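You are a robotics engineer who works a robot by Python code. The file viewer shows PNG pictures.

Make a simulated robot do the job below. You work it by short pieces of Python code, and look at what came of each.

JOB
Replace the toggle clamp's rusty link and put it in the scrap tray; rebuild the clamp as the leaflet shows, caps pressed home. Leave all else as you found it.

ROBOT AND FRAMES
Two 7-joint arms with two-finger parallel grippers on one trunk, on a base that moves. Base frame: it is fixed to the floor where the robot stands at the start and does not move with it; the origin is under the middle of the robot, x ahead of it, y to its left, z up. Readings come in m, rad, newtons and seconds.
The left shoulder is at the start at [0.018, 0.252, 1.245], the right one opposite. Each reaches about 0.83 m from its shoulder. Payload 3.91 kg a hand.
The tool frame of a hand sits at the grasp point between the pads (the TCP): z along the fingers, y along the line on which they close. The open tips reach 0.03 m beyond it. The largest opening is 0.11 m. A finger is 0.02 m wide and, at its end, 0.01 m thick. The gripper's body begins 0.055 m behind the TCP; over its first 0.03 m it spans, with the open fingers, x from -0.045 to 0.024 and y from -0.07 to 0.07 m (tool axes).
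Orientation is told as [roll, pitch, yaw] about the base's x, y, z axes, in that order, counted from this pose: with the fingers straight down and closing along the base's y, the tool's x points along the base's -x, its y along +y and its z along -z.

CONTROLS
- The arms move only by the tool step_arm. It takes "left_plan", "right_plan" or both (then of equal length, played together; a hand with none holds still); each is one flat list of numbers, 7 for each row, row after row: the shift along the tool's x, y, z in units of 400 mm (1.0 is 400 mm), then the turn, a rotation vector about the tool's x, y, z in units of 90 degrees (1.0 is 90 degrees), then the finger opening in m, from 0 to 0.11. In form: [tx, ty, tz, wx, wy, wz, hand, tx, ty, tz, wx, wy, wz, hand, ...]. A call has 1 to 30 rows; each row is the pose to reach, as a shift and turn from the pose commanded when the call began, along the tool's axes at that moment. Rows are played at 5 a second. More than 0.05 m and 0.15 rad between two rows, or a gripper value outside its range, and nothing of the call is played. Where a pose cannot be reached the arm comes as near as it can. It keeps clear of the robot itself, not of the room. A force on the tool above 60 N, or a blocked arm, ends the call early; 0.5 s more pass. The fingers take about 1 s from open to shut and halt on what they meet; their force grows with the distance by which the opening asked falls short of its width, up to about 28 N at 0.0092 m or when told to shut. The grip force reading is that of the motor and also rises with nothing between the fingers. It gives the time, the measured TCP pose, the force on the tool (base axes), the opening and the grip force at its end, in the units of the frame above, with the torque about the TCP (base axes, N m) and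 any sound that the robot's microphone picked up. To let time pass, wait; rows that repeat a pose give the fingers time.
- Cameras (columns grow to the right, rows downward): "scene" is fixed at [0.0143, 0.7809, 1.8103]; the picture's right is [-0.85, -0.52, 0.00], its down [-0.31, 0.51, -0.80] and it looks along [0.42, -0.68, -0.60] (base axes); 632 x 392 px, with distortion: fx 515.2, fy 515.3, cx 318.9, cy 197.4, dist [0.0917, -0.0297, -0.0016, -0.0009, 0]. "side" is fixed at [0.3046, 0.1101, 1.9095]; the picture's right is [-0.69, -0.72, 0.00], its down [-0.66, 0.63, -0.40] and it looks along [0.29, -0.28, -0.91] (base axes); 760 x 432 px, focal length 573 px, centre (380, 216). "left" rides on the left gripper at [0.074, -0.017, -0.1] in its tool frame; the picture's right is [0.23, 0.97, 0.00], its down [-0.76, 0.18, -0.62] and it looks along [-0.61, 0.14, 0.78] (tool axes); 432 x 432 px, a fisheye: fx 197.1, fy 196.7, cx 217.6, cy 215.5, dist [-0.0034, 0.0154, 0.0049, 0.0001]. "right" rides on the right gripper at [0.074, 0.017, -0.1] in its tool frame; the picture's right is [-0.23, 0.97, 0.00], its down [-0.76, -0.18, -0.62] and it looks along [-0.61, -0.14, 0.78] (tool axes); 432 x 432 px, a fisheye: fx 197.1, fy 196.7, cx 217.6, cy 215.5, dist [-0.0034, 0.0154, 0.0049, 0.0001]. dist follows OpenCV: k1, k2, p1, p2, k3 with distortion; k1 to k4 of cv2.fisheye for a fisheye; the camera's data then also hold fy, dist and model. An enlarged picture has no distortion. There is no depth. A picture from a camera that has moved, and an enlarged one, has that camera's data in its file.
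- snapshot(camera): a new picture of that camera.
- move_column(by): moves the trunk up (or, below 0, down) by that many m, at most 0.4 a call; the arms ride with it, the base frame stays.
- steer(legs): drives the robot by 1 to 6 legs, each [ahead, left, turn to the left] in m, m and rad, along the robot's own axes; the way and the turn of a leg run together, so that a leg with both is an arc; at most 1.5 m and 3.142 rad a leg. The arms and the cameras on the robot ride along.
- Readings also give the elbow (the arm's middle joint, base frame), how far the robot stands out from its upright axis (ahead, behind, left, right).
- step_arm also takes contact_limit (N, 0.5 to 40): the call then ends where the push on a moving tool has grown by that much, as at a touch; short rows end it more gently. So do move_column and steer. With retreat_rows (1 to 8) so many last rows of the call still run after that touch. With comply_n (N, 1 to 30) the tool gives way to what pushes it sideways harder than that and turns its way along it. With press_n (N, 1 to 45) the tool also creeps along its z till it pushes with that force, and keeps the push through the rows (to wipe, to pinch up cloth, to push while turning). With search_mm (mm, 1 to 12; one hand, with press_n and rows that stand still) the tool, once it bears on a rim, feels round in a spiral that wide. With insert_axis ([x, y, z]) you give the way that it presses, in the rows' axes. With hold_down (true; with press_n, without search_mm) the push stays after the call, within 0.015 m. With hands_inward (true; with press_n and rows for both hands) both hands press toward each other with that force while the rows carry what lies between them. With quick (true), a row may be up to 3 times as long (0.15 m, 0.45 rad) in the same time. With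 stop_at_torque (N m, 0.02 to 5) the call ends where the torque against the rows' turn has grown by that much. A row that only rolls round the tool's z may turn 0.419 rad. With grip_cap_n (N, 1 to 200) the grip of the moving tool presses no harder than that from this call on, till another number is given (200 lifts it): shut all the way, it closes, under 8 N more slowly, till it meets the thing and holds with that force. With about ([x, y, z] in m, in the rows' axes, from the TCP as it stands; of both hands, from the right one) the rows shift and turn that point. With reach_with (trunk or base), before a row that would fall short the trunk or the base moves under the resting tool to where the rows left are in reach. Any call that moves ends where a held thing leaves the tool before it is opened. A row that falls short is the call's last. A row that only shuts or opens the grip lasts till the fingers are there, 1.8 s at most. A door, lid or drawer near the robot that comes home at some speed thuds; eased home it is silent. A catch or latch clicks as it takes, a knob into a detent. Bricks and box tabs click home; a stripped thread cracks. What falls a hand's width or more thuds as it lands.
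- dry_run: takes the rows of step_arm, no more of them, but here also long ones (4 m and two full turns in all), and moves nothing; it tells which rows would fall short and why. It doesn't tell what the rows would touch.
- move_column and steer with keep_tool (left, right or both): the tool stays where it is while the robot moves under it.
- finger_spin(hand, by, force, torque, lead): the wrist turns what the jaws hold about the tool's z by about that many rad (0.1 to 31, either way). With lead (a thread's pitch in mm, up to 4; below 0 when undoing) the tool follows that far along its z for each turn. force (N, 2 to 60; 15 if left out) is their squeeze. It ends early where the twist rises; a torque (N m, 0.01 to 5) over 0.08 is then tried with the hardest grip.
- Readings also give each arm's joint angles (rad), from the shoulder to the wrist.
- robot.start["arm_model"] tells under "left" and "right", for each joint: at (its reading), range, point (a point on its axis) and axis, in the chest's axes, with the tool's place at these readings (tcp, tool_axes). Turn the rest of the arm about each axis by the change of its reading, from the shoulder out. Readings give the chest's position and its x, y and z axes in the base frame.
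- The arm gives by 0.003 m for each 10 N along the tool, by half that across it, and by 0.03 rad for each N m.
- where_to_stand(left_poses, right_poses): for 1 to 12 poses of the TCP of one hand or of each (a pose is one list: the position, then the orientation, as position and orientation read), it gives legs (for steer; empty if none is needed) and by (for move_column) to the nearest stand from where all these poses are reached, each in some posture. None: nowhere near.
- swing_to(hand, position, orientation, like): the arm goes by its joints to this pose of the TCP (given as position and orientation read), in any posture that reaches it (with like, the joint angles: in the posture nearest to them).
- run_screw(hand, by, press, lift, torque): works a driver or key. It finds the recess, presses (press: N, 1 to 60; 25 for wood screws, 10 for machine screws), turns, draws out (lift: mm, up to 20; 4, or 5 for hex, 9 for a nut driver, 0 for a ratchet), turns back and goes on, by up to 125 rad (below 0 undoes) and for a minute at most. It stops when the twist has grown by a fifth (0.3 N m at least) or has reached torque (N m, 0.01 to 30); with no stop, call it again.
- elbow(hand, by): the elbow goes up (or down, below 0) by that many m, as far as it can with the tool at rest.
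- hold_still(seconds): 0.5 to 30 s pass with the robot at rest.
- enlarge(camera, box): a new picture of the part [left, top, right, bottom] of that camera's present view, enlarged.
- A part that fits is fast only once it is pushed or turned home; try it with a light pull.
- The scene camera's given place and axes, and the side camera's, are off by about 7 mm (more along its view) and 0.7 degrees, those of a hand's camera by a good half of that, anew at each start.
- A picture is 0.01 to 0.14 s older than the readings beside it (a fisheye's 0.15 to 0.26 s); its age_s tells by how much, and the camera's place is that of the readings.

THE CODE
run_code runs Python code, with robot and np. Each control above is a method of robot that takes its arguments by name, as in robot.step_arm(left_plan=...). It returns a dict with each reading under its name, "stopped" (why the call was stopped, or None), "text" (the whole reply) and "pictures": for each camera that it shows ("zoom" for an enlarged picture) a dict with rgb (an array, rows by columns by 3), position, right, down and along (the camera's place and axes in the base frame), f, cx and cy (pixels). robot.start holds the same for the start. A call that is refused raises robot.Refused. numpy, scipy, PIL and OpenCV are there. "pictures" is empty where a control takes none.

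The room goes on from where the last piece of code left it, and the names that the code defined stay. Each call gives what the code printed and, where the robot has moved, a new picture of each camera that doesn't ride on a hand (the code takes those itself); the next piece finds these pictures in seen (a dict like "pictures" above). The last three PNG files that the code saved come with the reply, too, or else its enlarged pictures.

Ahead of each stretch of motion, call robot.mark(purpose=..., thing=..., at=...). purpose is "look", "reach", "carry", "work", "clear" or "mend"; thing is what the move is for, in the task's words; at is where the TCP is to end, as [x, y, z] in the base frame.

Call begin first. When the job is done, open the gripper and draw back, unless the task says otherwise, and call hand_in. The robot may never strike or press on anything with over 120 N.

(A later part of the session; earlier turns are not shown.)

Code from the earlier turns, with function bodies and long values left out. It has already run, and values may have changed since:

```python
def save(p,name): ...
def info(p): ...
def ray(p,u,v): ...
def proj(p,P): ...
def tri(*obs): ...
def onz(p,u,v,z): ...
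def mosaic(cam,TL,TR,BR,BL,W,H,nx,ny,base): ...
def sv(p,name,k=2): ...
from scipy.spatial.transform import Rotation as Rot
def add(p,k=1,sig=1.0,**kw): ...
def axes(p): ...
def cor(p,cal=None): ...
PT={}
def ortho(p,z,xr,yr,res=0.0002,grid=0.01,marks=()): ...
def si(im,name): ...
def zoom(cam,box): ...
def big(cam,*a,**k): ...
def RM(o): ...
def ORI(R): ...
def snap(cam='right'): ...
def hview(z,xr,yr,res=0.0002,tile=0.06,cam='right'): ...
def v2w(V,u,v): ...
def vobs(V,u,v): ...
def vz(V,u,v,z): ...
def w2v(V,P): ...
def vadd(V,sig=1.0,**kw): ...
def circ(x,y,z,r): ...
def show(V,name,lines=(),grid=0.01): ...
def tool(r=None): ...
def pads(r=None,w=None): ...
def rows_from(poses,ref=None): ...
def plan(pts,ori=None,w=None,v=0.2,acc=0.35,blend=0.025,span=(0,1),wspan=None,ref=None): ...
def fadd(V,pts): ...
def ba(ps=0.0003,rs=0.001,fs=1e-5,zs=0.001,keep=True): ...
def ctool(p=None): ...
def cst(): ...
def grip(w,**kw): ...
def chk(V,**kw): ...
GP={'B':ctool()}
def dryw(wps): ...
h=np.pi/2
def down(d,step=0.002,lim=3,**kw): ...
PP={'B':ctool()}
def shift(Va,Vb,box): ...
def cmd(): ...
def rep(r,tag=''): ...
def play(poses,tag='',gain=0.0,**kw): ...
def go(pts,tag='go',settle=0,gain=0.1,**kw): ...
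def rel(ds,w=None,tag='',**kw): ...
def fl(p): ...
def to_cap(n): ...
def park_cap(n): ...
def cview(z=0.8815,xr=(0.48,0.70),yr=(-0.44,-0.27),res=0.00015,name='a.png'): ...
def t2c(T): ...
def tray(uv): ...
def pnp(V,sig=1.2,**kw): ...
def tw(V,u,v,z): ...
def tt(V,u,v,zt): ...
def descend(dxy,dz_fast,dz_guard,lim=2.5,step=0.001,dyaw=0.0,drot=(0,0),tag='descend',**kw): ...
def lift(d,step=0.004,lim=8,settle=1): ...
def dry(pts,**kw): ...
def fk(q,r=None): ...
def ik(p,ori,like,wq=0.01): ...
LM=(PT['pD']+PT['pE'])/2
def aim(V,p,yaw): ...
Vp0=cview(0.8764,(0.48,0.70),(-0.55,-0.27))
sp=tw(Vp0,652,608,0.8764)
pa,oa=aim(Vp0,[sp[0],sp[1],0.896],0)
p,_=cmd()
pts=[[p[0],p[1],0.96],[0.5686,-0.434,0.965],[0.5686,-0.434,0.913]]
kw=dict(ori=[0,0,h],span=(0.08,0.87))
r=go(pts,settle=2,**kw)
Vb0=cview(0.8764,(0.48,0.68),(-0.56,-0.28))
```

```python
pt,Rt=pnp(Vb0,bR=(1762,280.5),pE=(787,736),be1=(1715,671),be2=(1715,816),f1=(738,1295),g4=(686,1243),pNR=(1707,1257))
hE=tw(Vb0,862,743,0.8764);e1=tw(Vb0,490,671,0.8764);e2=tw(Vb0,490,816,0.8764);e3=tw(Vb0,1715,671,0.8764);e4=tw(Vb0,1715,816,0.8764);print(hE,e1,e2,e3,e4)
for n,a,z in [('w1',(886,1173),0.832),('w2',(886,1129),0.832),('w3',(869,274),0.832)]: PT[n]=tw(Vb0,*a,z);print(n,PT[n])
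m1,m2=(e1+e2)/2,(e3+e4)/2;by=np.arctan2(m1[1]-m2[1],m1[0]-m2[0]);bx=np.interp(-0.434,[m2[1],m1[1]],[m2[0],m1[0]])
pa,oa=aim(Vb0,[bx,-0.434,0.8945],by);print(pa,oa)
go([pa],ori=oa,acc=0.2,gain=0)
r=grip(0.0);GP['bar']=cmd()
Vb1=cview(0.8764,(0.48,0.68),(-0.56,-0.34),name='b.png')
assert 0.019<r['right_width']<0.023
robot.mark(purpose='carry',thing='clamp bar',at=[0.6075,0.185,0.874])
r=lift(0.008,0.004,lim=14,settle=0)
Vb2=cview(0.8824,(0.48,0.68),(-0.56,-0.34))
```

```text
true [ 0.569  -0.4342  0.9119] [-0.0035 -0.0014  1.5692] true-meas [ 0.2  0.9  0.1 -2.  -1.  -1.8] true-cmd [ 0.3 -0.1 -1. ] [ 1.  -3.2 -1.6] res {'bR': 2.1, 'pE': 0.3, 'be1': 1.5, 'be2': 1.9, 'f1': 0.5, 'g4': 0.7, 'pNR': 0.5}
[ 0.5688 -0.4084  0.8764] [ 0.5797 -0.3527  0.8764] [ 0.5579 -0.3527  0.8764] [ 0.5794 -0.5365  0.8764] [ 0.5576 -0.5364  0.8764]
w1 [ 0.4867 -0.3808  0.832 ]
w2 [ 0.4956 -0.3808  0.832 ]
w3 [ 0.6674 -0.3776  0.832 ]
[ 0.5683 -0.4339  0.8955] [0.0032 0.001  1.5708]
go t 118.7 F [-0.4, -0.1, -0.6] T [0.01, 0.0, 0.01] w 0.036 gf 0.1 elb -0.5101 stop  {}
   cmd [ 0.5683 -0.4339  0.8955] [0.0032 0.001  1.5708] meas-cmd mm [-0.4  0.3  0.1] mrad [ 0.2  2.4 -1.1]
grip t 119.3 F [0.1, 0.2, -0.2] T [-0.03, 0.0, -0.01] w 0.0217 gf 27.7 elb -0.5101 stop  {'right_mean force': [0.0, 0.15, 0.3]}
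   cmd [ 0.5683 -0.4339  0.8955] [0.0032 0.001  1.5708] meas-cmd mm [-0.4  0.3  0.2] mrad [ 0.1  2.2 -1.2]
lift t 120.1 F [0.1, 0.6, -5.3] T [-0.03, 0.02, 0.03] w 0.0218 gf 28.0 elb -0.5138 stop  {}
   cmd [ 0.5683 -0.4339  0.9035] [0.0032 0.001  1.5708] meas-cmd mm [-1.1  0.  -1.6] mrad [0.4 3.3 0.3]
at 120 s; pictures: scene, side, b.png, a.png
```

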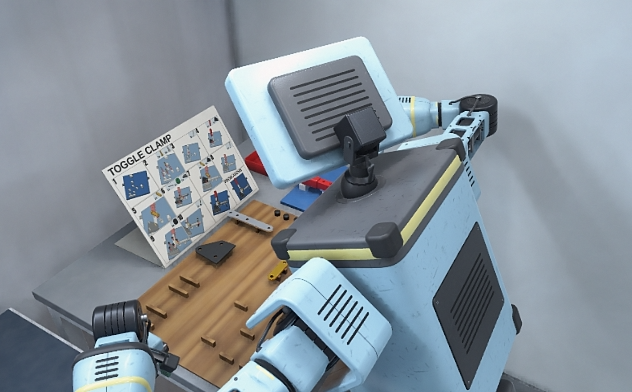

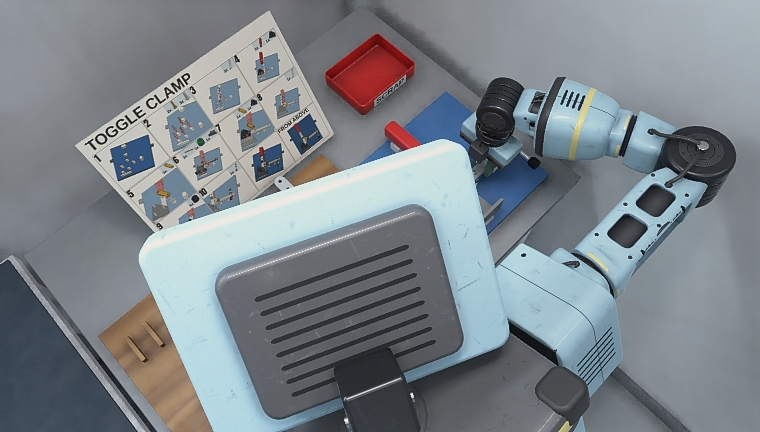

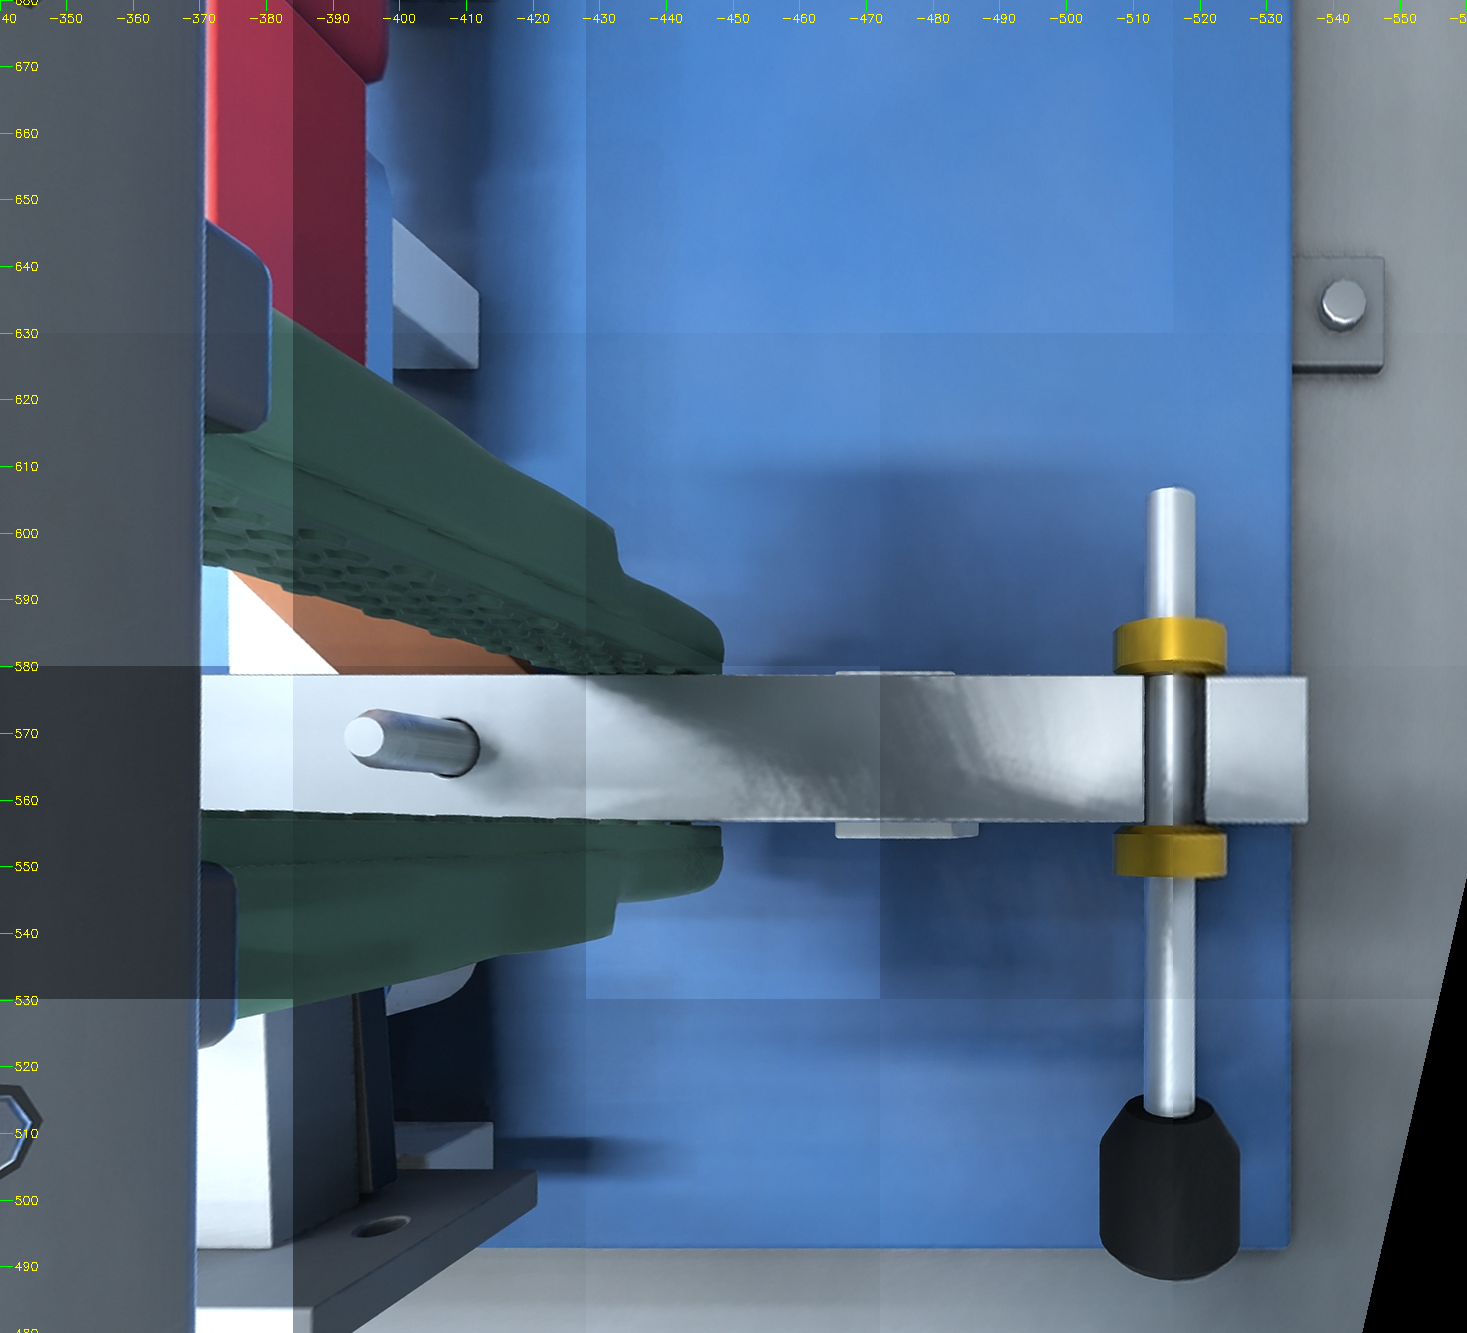

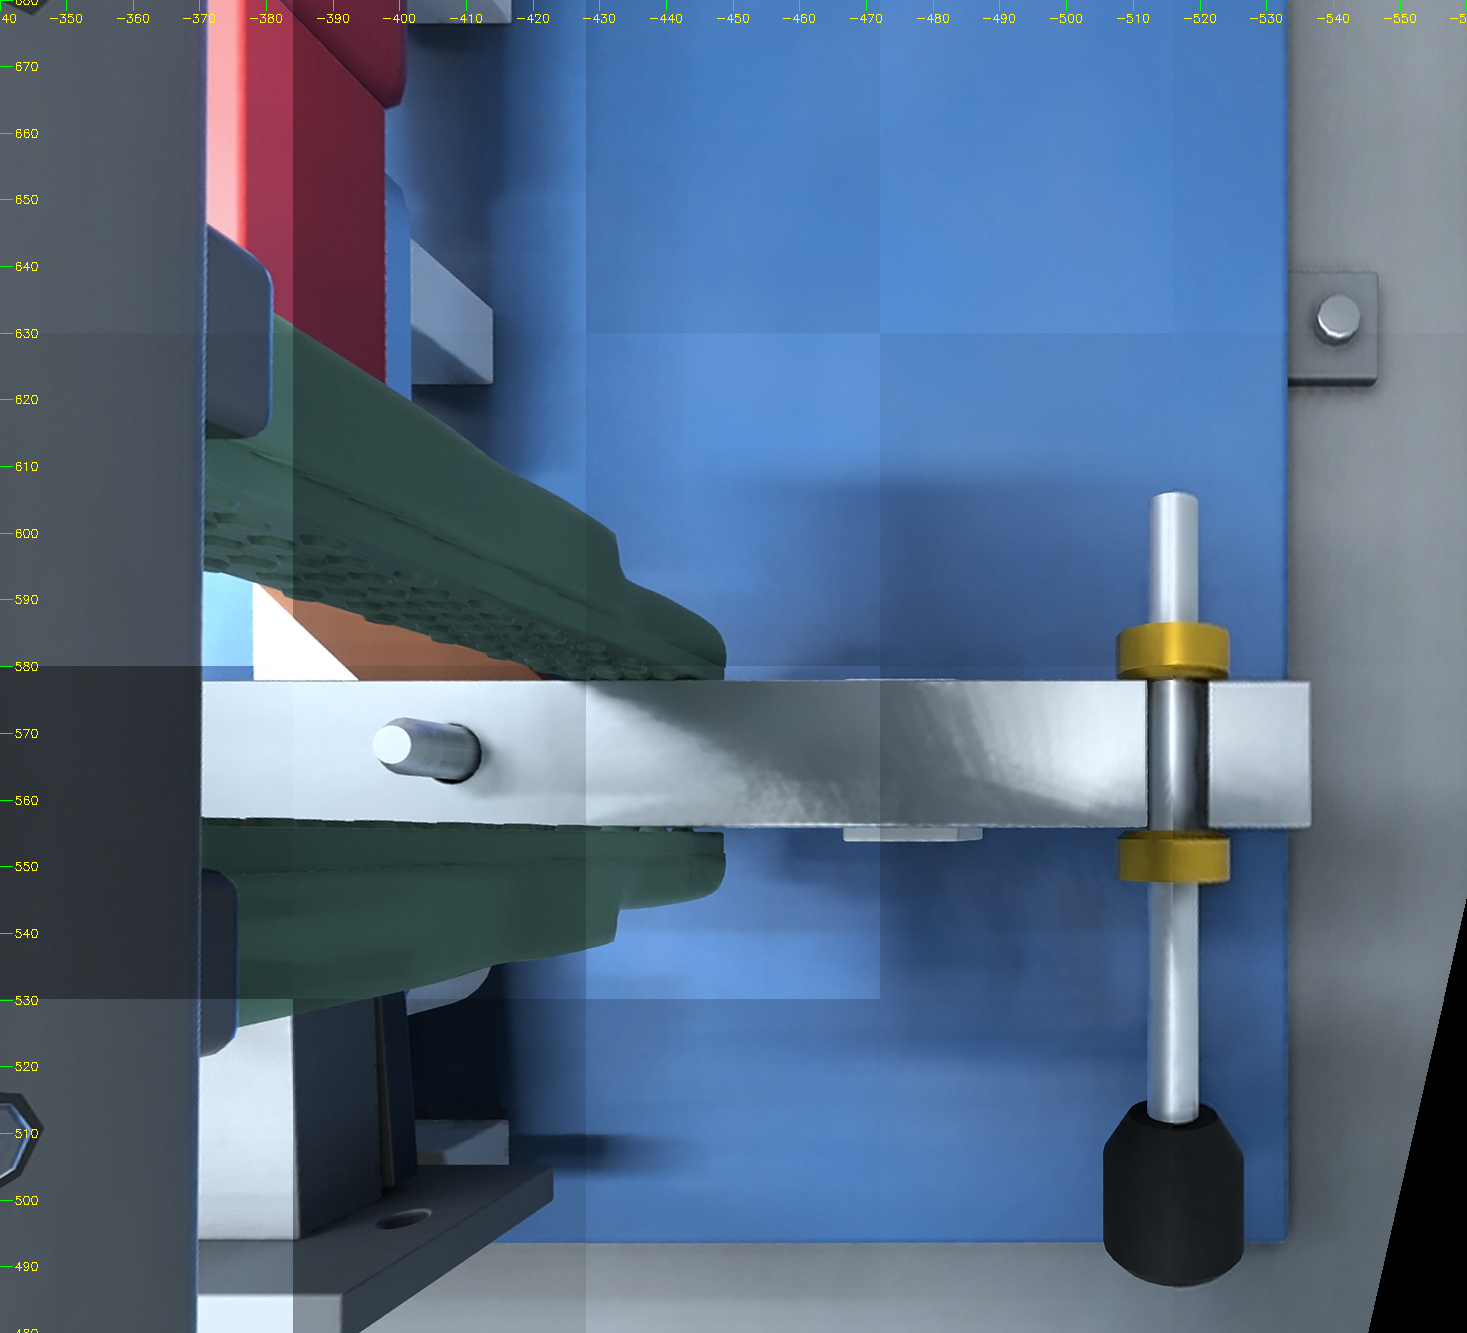

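```python
r=lift(0.028,0.0047,lim=8,settle=0);assert r['stopped'] is None
Vb3=cview(0.9104,(0.48,0.68),(-0.56,-0.34),name='b.png')
p,_=cmd()
pts=[[p[0],p[1],0.975],[0.61,-0.15,0.96],[0.6075,0.178,0.925],[0.6075,0.178,0.882]]
kw=dict(blend=0.04,v=0.19)
assert dry(pts,**kw)
r=go(pts,**kw);assert r['stopped'] is None;print(r['right_joint angles'])
Vb4=cview(0.8614,(0.50,0.70),(0.0,0.26))
```

```text
lift t 121.7 F [0.9, 0.2, -5.6] T [0.01, -0.05, 0.02] w 0.0218 gf 28.2 elb -0.5094 stop  {}
   cmd [ 0.5683 -0.4339  0.9315] [0.0032 0.001  1.5708] meas-cmd mm [0.9 0.9 0.2] mrad [ 0.6  2.1 -1.2]
26 every row is in reach
go t 127.4 F [0.1, 0.4, -5.8] T [-0.01, -0.02, -0.02] w 0.0218 gf 28.9 elb -0.13 stop  {}
   cmd [0.6075 0.178  0.882 ] [0.0032 0.001  1.5708] meas-cmd mm [ 0.7 -0.2 -1.9] mrad [-1.   1.9 -0.9]
[1.785, -0.054, -1.517, 1.634, 1.323, -1.653, 0.099]
at 127 s; pictures: scene, side, b.png, a.png
```

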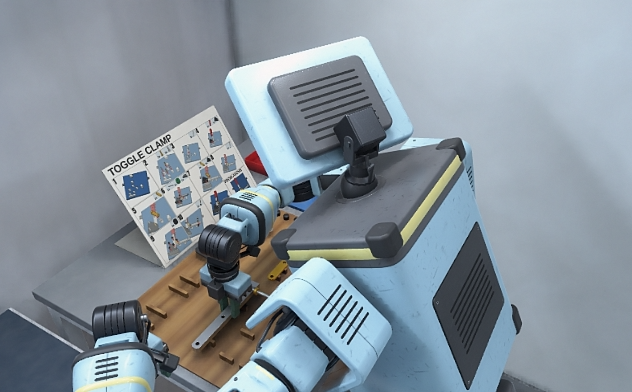

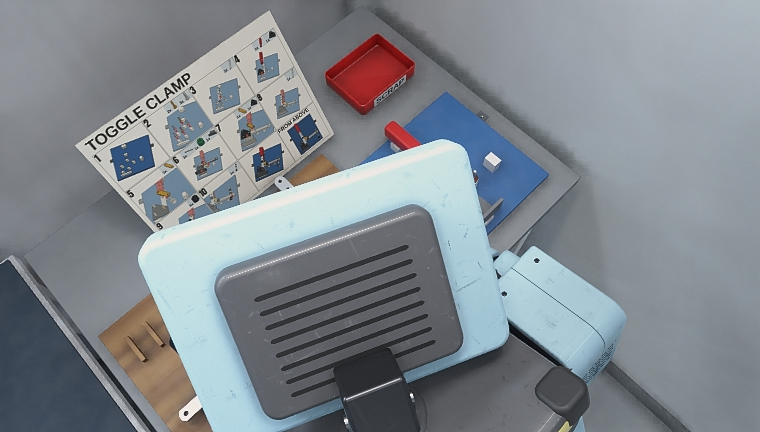

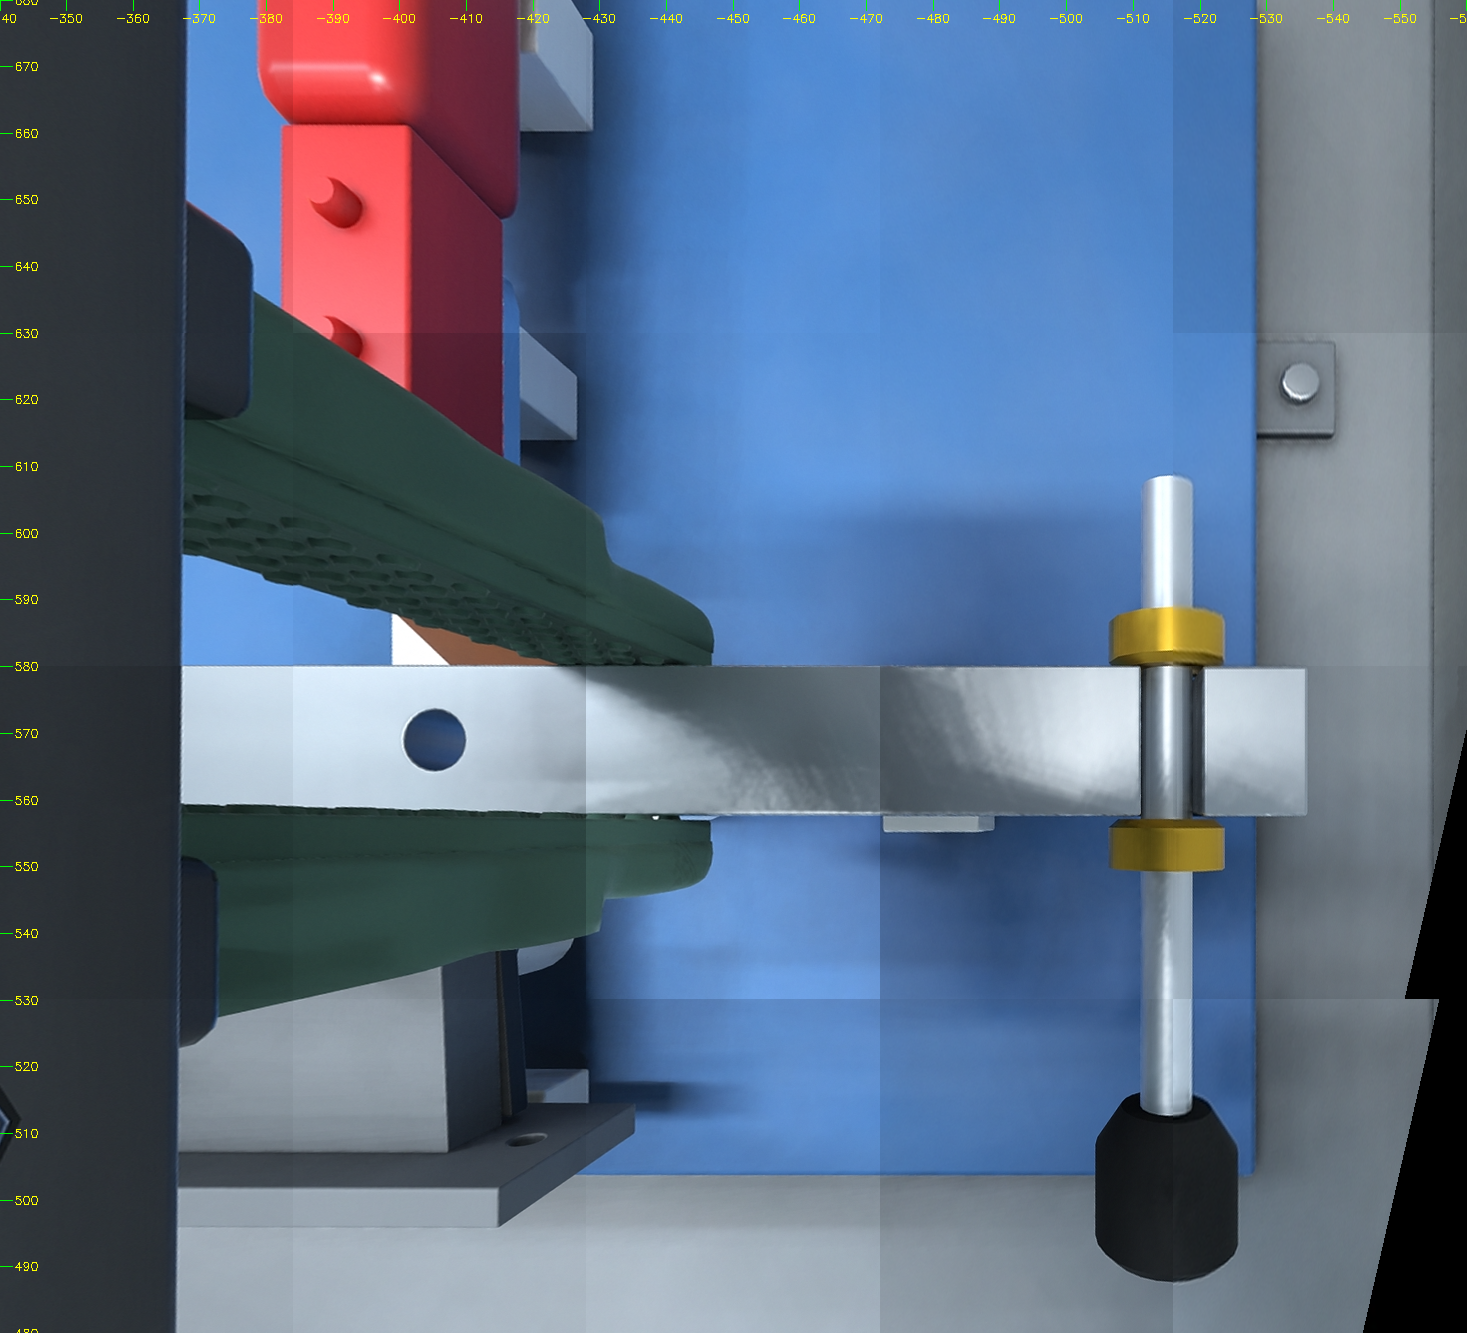

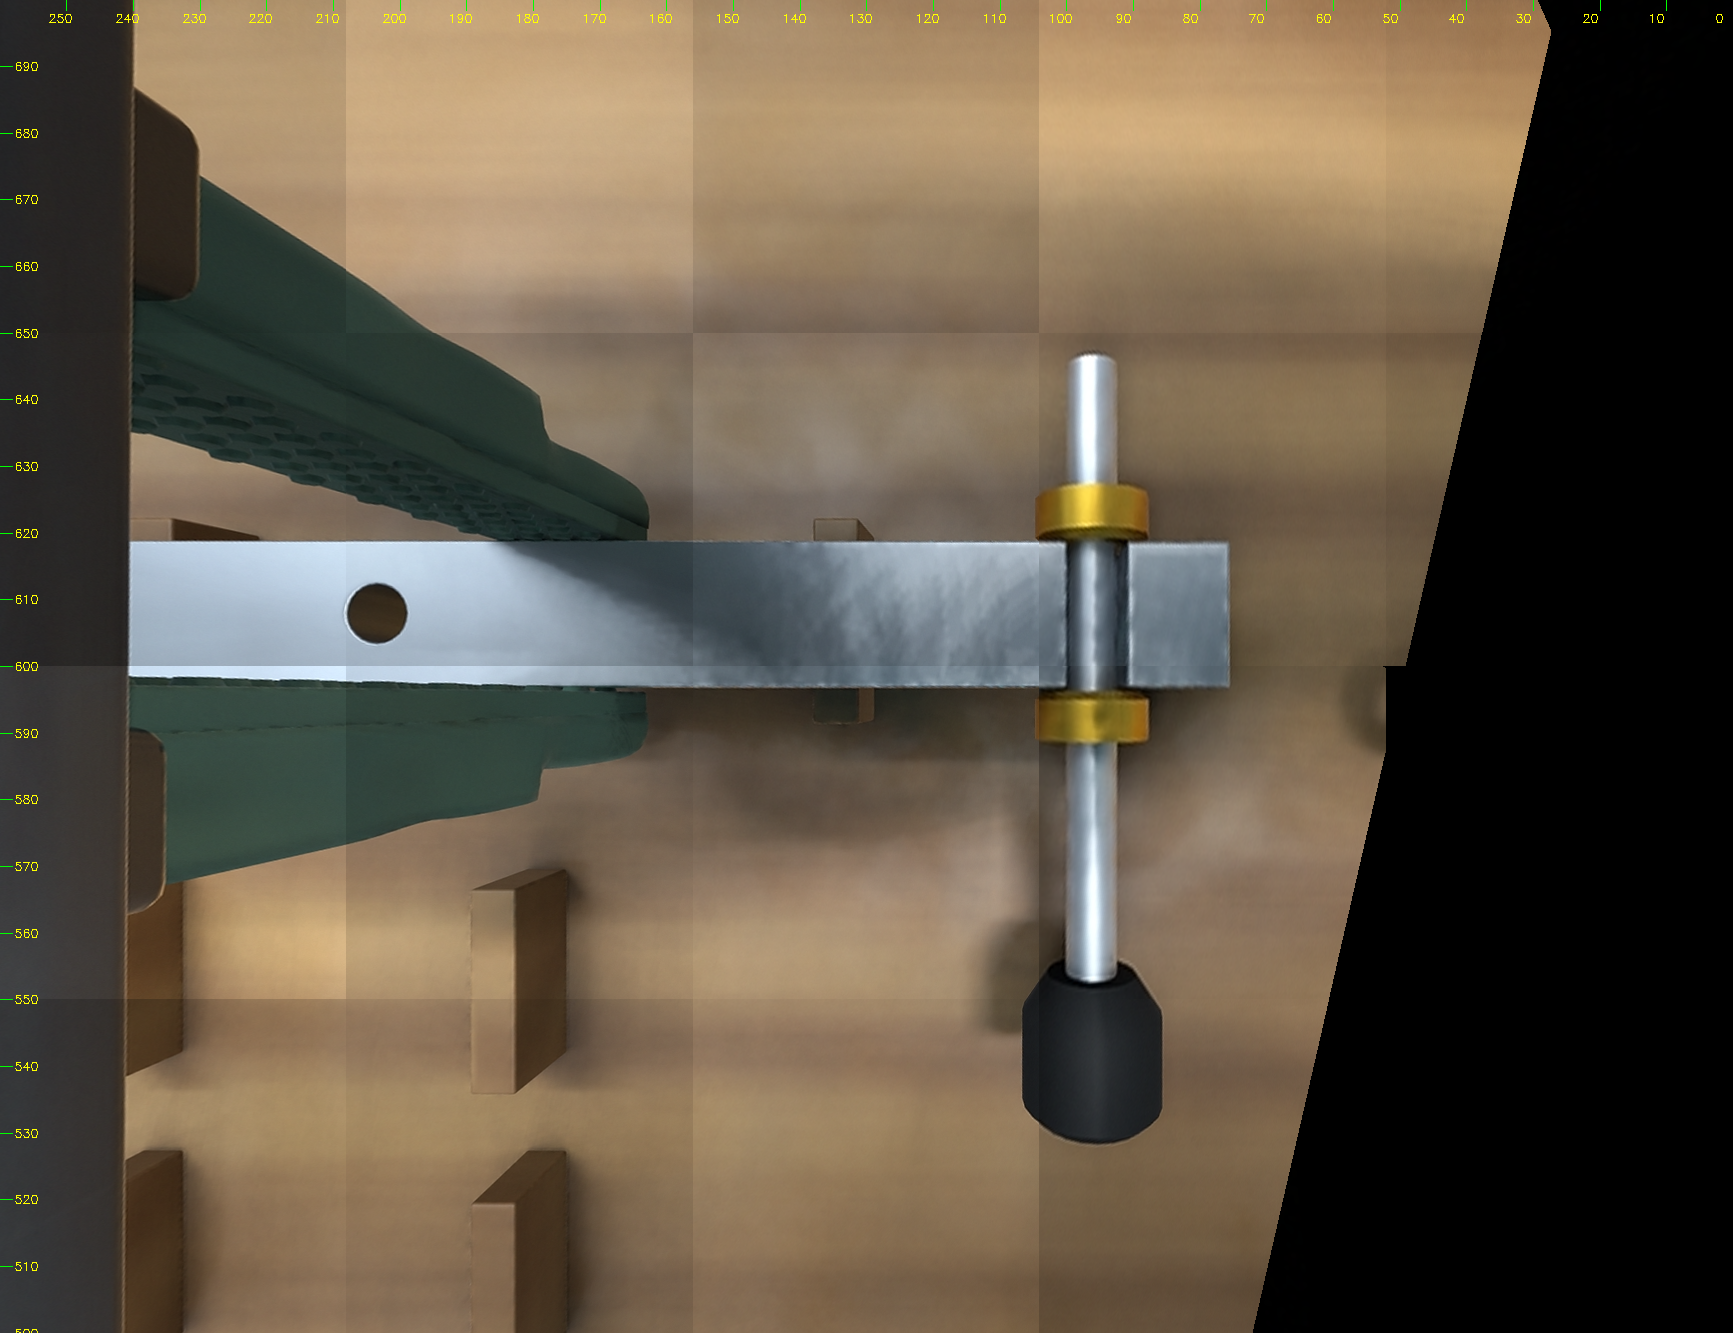

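```python
r=down(0.012,0.002,lim=6);assert r['stopped']
robot.mark(purpose='clear',thing='clamp bar',at=[0.6075,0.178,0.93])
grip(0.034);PP['bar']=cmd()
Vb5=cview(0.856,(0.50,0.70),(0.04,0.26),name='b.png')
p,_=cmd()
robot.mark(purpose='reach',thing='rusty link',at=fl([LM[0],LM[1],0.888]))
pts=[[p[0],p[1],0.935],[0.61,-0.15,0.96],[LM[0],LM[1],0.97],[LM[0],LM[1],0.902]]
kw=dict(ori=[0,0,0.807],span=(0.1,0.85),blend=0.03)
assert dry(pts,**kw)
r=go(pts,settle=2,**kw);print(r['right_joint angles'])
Vr0=cview(0.8624,(0.48,0.68),(-0.50,-0.28))
```

```text
down t 129.0 F [-0.2, 0.1, -6.4] T [-0.01, -0.06, 0.0] w 0.0218 gf 28.0 elb -0.1298 stop stopped in row 6 (right hand): the force on the tool changed by as much as was asked; the commanded pose now l {}
   cmd [0.6076 0.178  0.8758] [0.0034 0.0011 1.5707] meas-cmd mm [ 0.1 -0.5  0. ] mrad [-0.1  3.3 -0.8]
grip t 129.6 F [-0.1, -0.1, 0.1] T [0.0, 0.02, 0.02] w 0.0336 gf 0.1 elb -0.1298 stop  {'right_mean force': [0.52, -0.15, -2.45]}
   cmd [0.6076 0.178  0.8758] [0.0034 0.0011 1.5707] meas-cmd mm [ 0.2 -0.3  0.3] mrad [ 0.3  3.  -0.8]
24 every row is in reach
go t 134.9 F [0.7, 0.2, 0.2] T [0.06, 0.01, -0.02] w 0.0336 gf 0.1 elb -0.5116 stop  {'right_mean force': [-0.12, -0.53, 0.24]}
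   cmd [ 0.5886 -0.3873  0.902 ] [0.    0.    0.807] meas-cmd mm [-0.6 -0.2  0.7] mrad [ 0.2  4.3 -3.1]
[1.635, 1.6, -1.306, 2.11, 1.51, -1.443, -0.293]
at 135 s; pictures: scene, side, b.png, a.png
```

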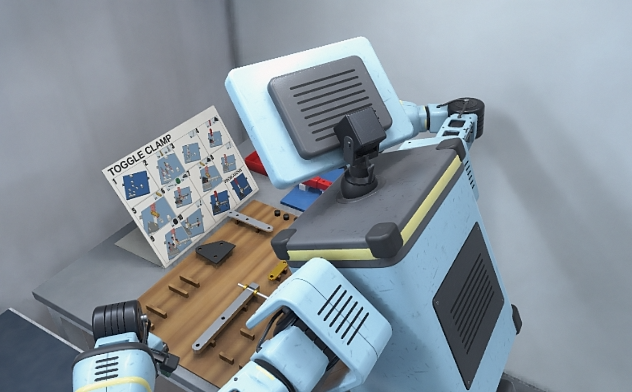

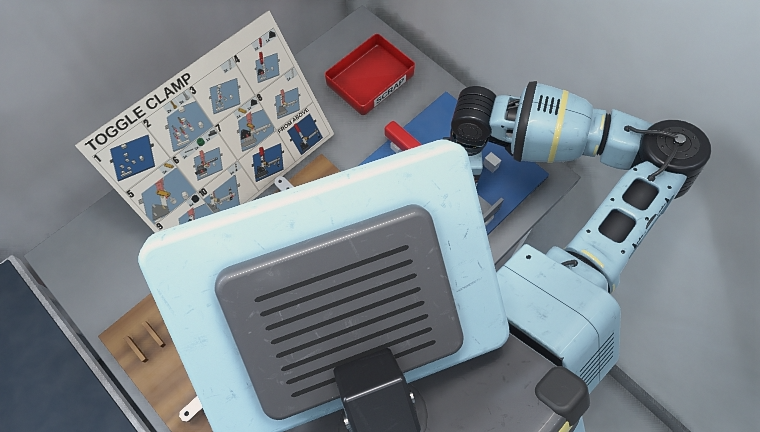

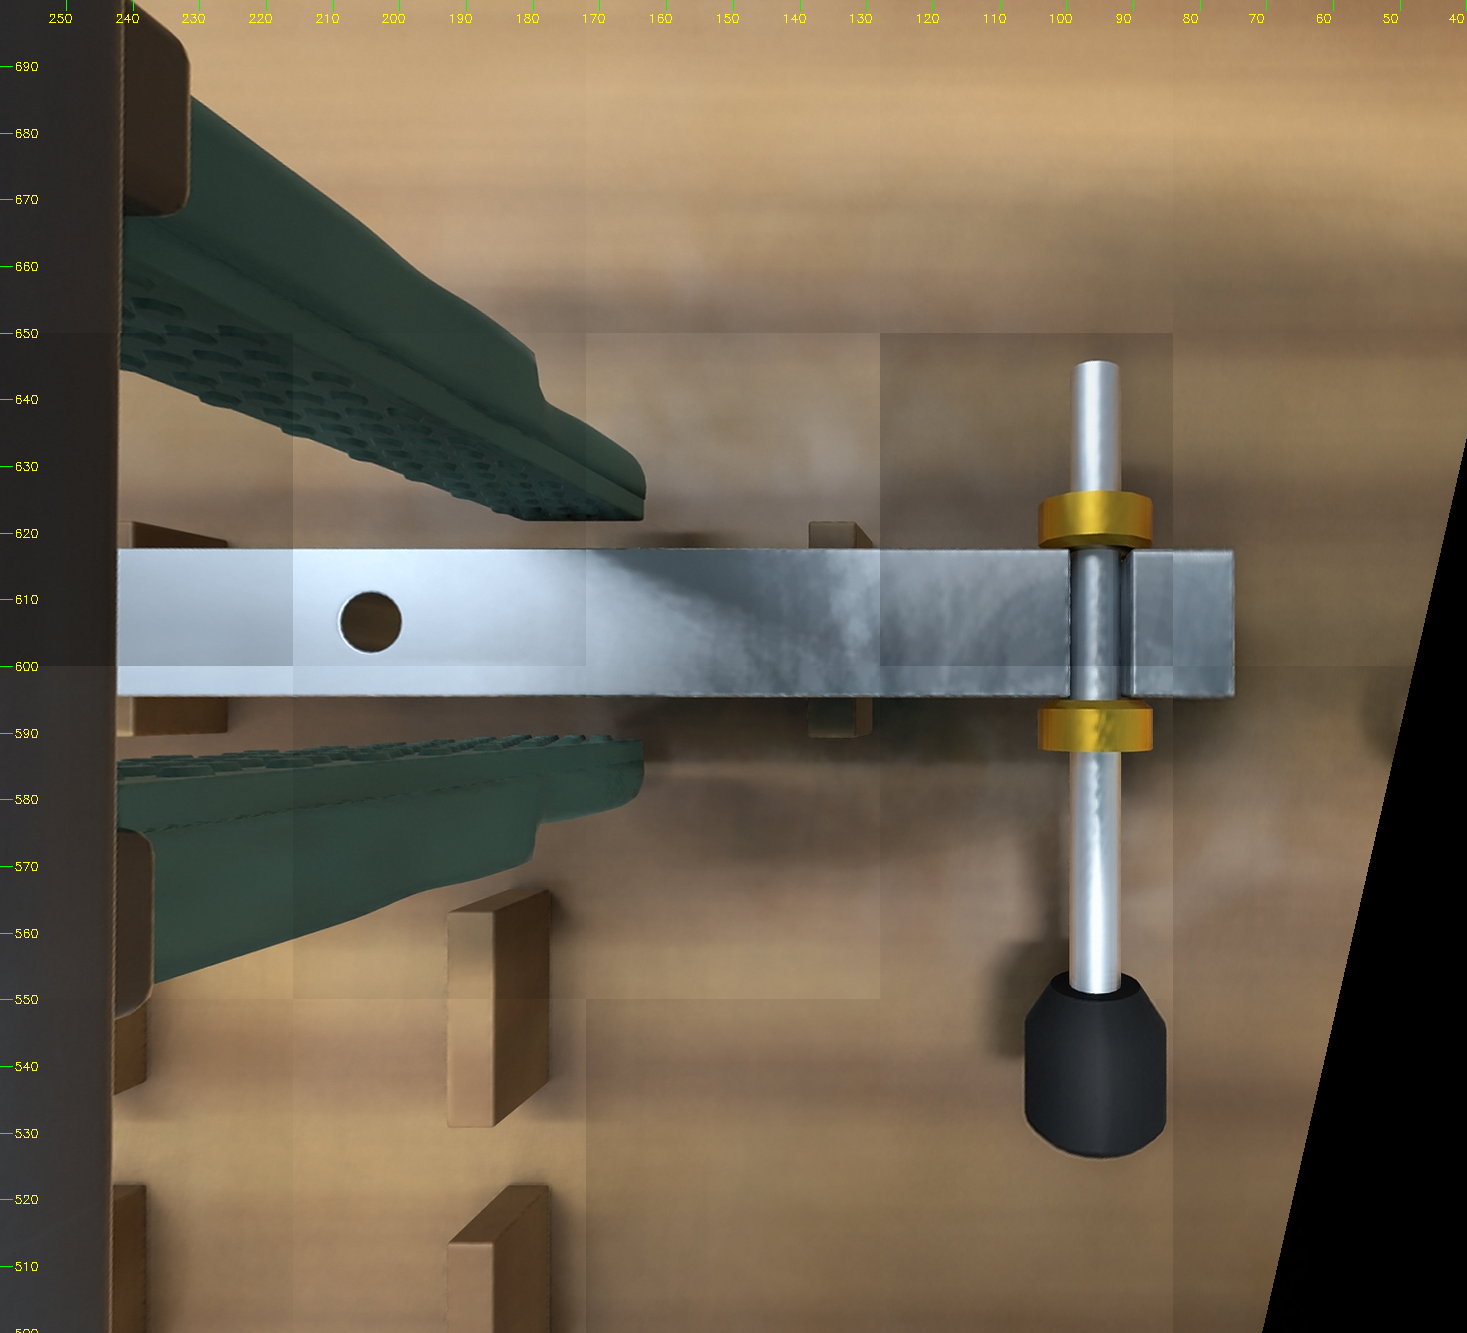

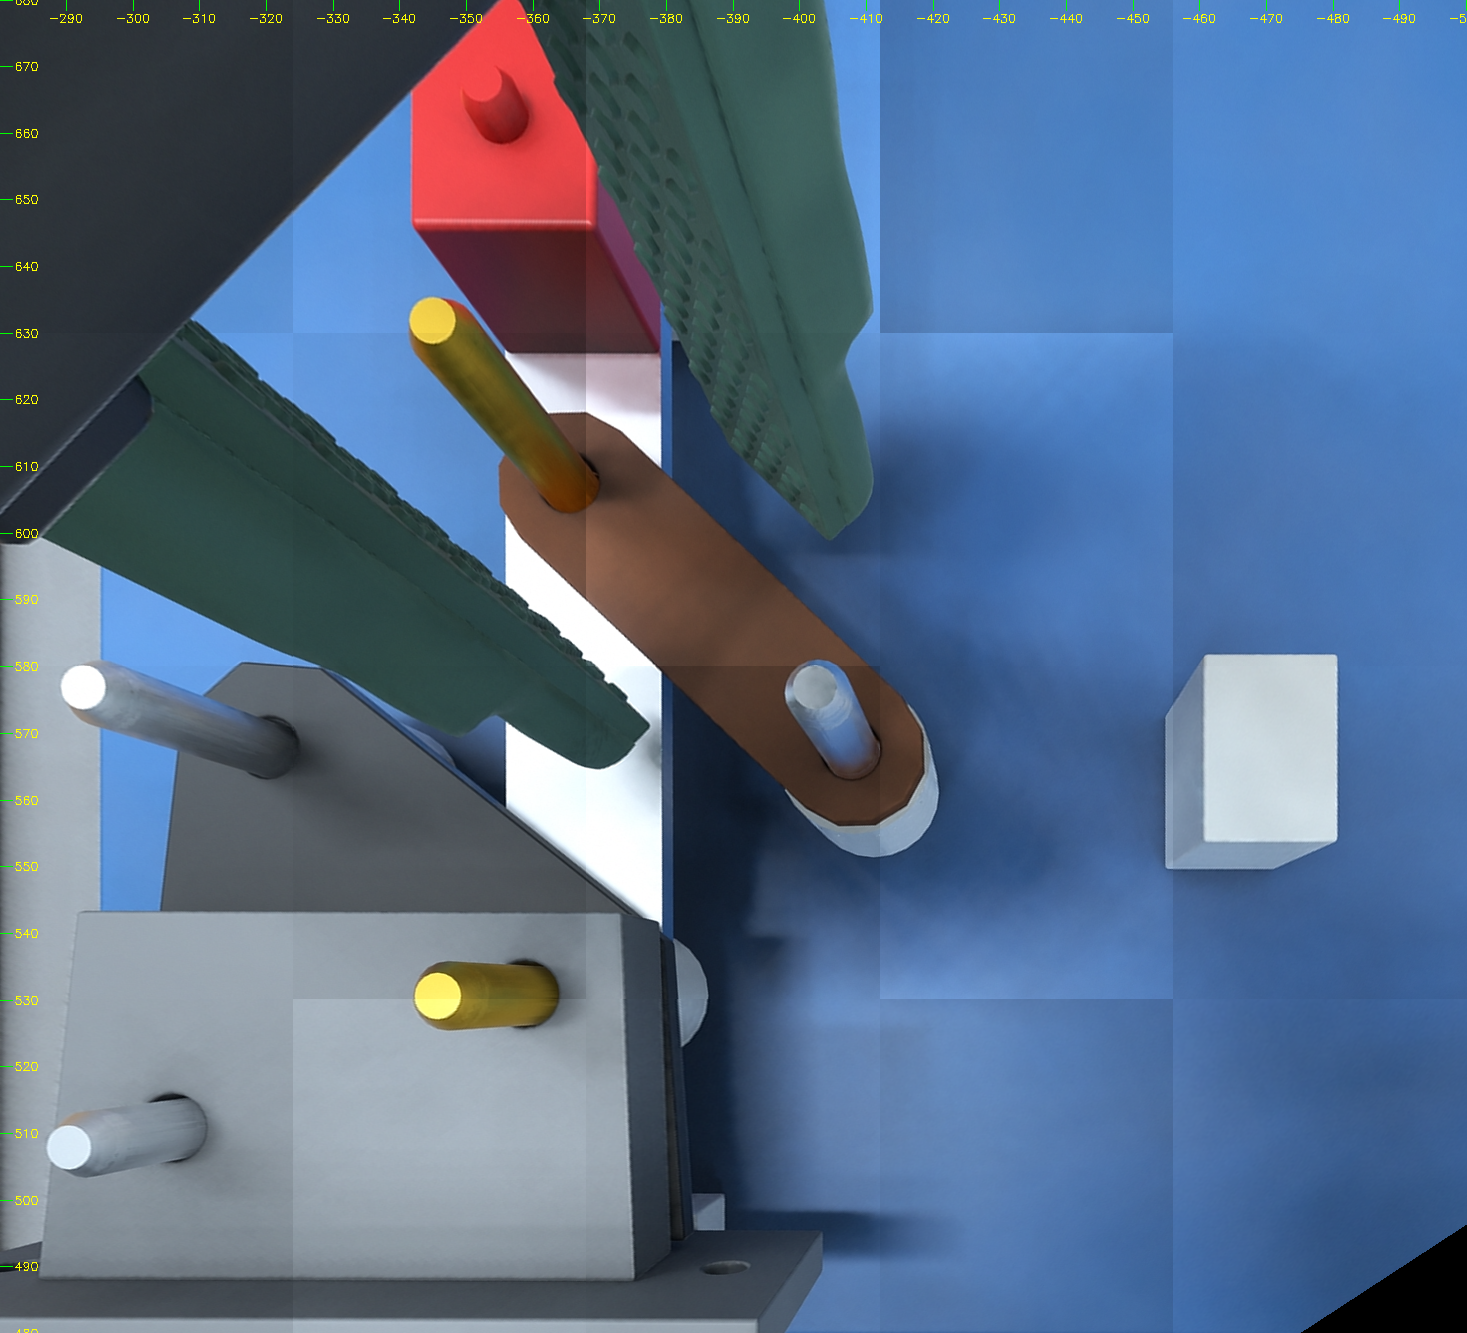

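```python
pt,Rt=pnp(Vr0,pA=(83,687),pB=(69,1147),pC=(437.5,996),pD=(432,320),pE=(815,686),g1=(79,911),g2=(620,913),g3=(39,1278),g4=(634,1280),f1=(758,1320))
hD=tw(Vr0,569,482,0.8624);hE=tw(Vr0,851,750,0.8624);print(hD,hE)
for n,a in dict(q1=(1205,655),q2=(1337,655),q3=(1337,841),q4=(1204,841)).items(): PT[n]=tw(Vr0,*a,0.8622);print(n,PT[n])
lm=(hD+hE)/2;ly=np.arctan2(*(hD-hE)[[1,0]]);print(lm,ly)
pa,oa=aim(Vr0,[lm[0],lm[1],0.891],ly);print(pa,oa)
p,R=cmd();dr=Rot.from_matrix(RM(oa)@R.T).as_rotvec()
r=descend(pa[:2]-p[:2],p[2]-pa[2],0.007,step=0.0012,dyaw=dr[2],drot=dr[:2]*0.7)
assert r['stopped'] and cmd()[0][2]<0.8905
r=rel([[0,0,0.0001]],0.0,'grip');GP['rusty']=cmd()
Vr1=cview(0.8624,(0.48,0.68),(-0.50,-0.28),name='b.png')
assert 0.019<r['right_width']<0.023
robot.mark(purpose='carry',thing='rusty link',at=[0.905,-0.43,0.865])
r=lift(0.043,0.0048,lim=8,settle=0)
Vr2=cview(0.8624,(0.48,0.68),(-0.50,-0.28))
```

```text
true [ 0.5886 -0.3877  0.902 ] [0.0031 0.0025 0.8035] true-meas [ 1.  -0.7 -0.8  0.1 -0.4 -0.4] true-cmd [ 0.1 -0.3 -0.1] [ 0.3  3.5 -3.2] res {'pA': 0.3, 'pB': 1.4, 'pC': 0.9, 'pD': 3.6, 'pE': 1.6, 'g1': 1.6, 'g2': 1.7, 'g3': 1.1, 'g4': 1.1, 'f1': 1.3}
[ 0.6082 -0.3665  0.8624] [ 0.5682 -0.4085  0.8624]
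q1 [ 0.5824 -0.4613  0.8622]
q2 [ 0.5824 -0.481   0.8622]
q3 [ 0.5547 -0.481   0.8622]
q4 [ 0.5547 -0.4612  0.8622]
[ 0.5882 -0.3875  0.8624] 0.8104176812259712
[ 0.5881 -0.3871  0.8911] [-0.0027 -0.0022  0.8136]
descend t 136.9 F [0.0, 0.1, 0.6] T [0.0, 0.03, -0.01] w 0.0336 gf 0.1 elb -0.511 stop stopped in row 7 (right hand): the force on the tool changed by as much as was asked; the commanded pose now l {}
   cmd [ 0.5881 -0.3871  0.8877] [-0.0018 -0.0015  0.8136] meas-cmd mm [-0.4  0.7  0. ] mrad [ 1.2  7.9 -1.3]
grip t 137.4 F [0.5, 0.3, 0.5] T [0.02, 0.01, 0.02] w 0.0216 gf 27.8 elb -0.511 stop  {}
   cmd [ 0.5881 -0.3871  0.8878] [-0.0018 -0.0015  0.8136] meas-cmd mm [-0.4  0.7  0. ] mrad [ 1.   8.3 -1.2]
lift t 139.7 F [-0.4, 0.0, -0.9] T [0.02, 0.0, 0.03] w 0.0216 gf 28.0 elb -0.5117 stop  {}
   cmd [ 0.5881 -0.3871  0.9308] [-0.0018 -0.0015  0.8136] meas-cmd mm [0.1 0.3 0.7] mrad [-1.   5.1 -1.3]
at 140 s; pictures: scene, side, b.png, a.png
```

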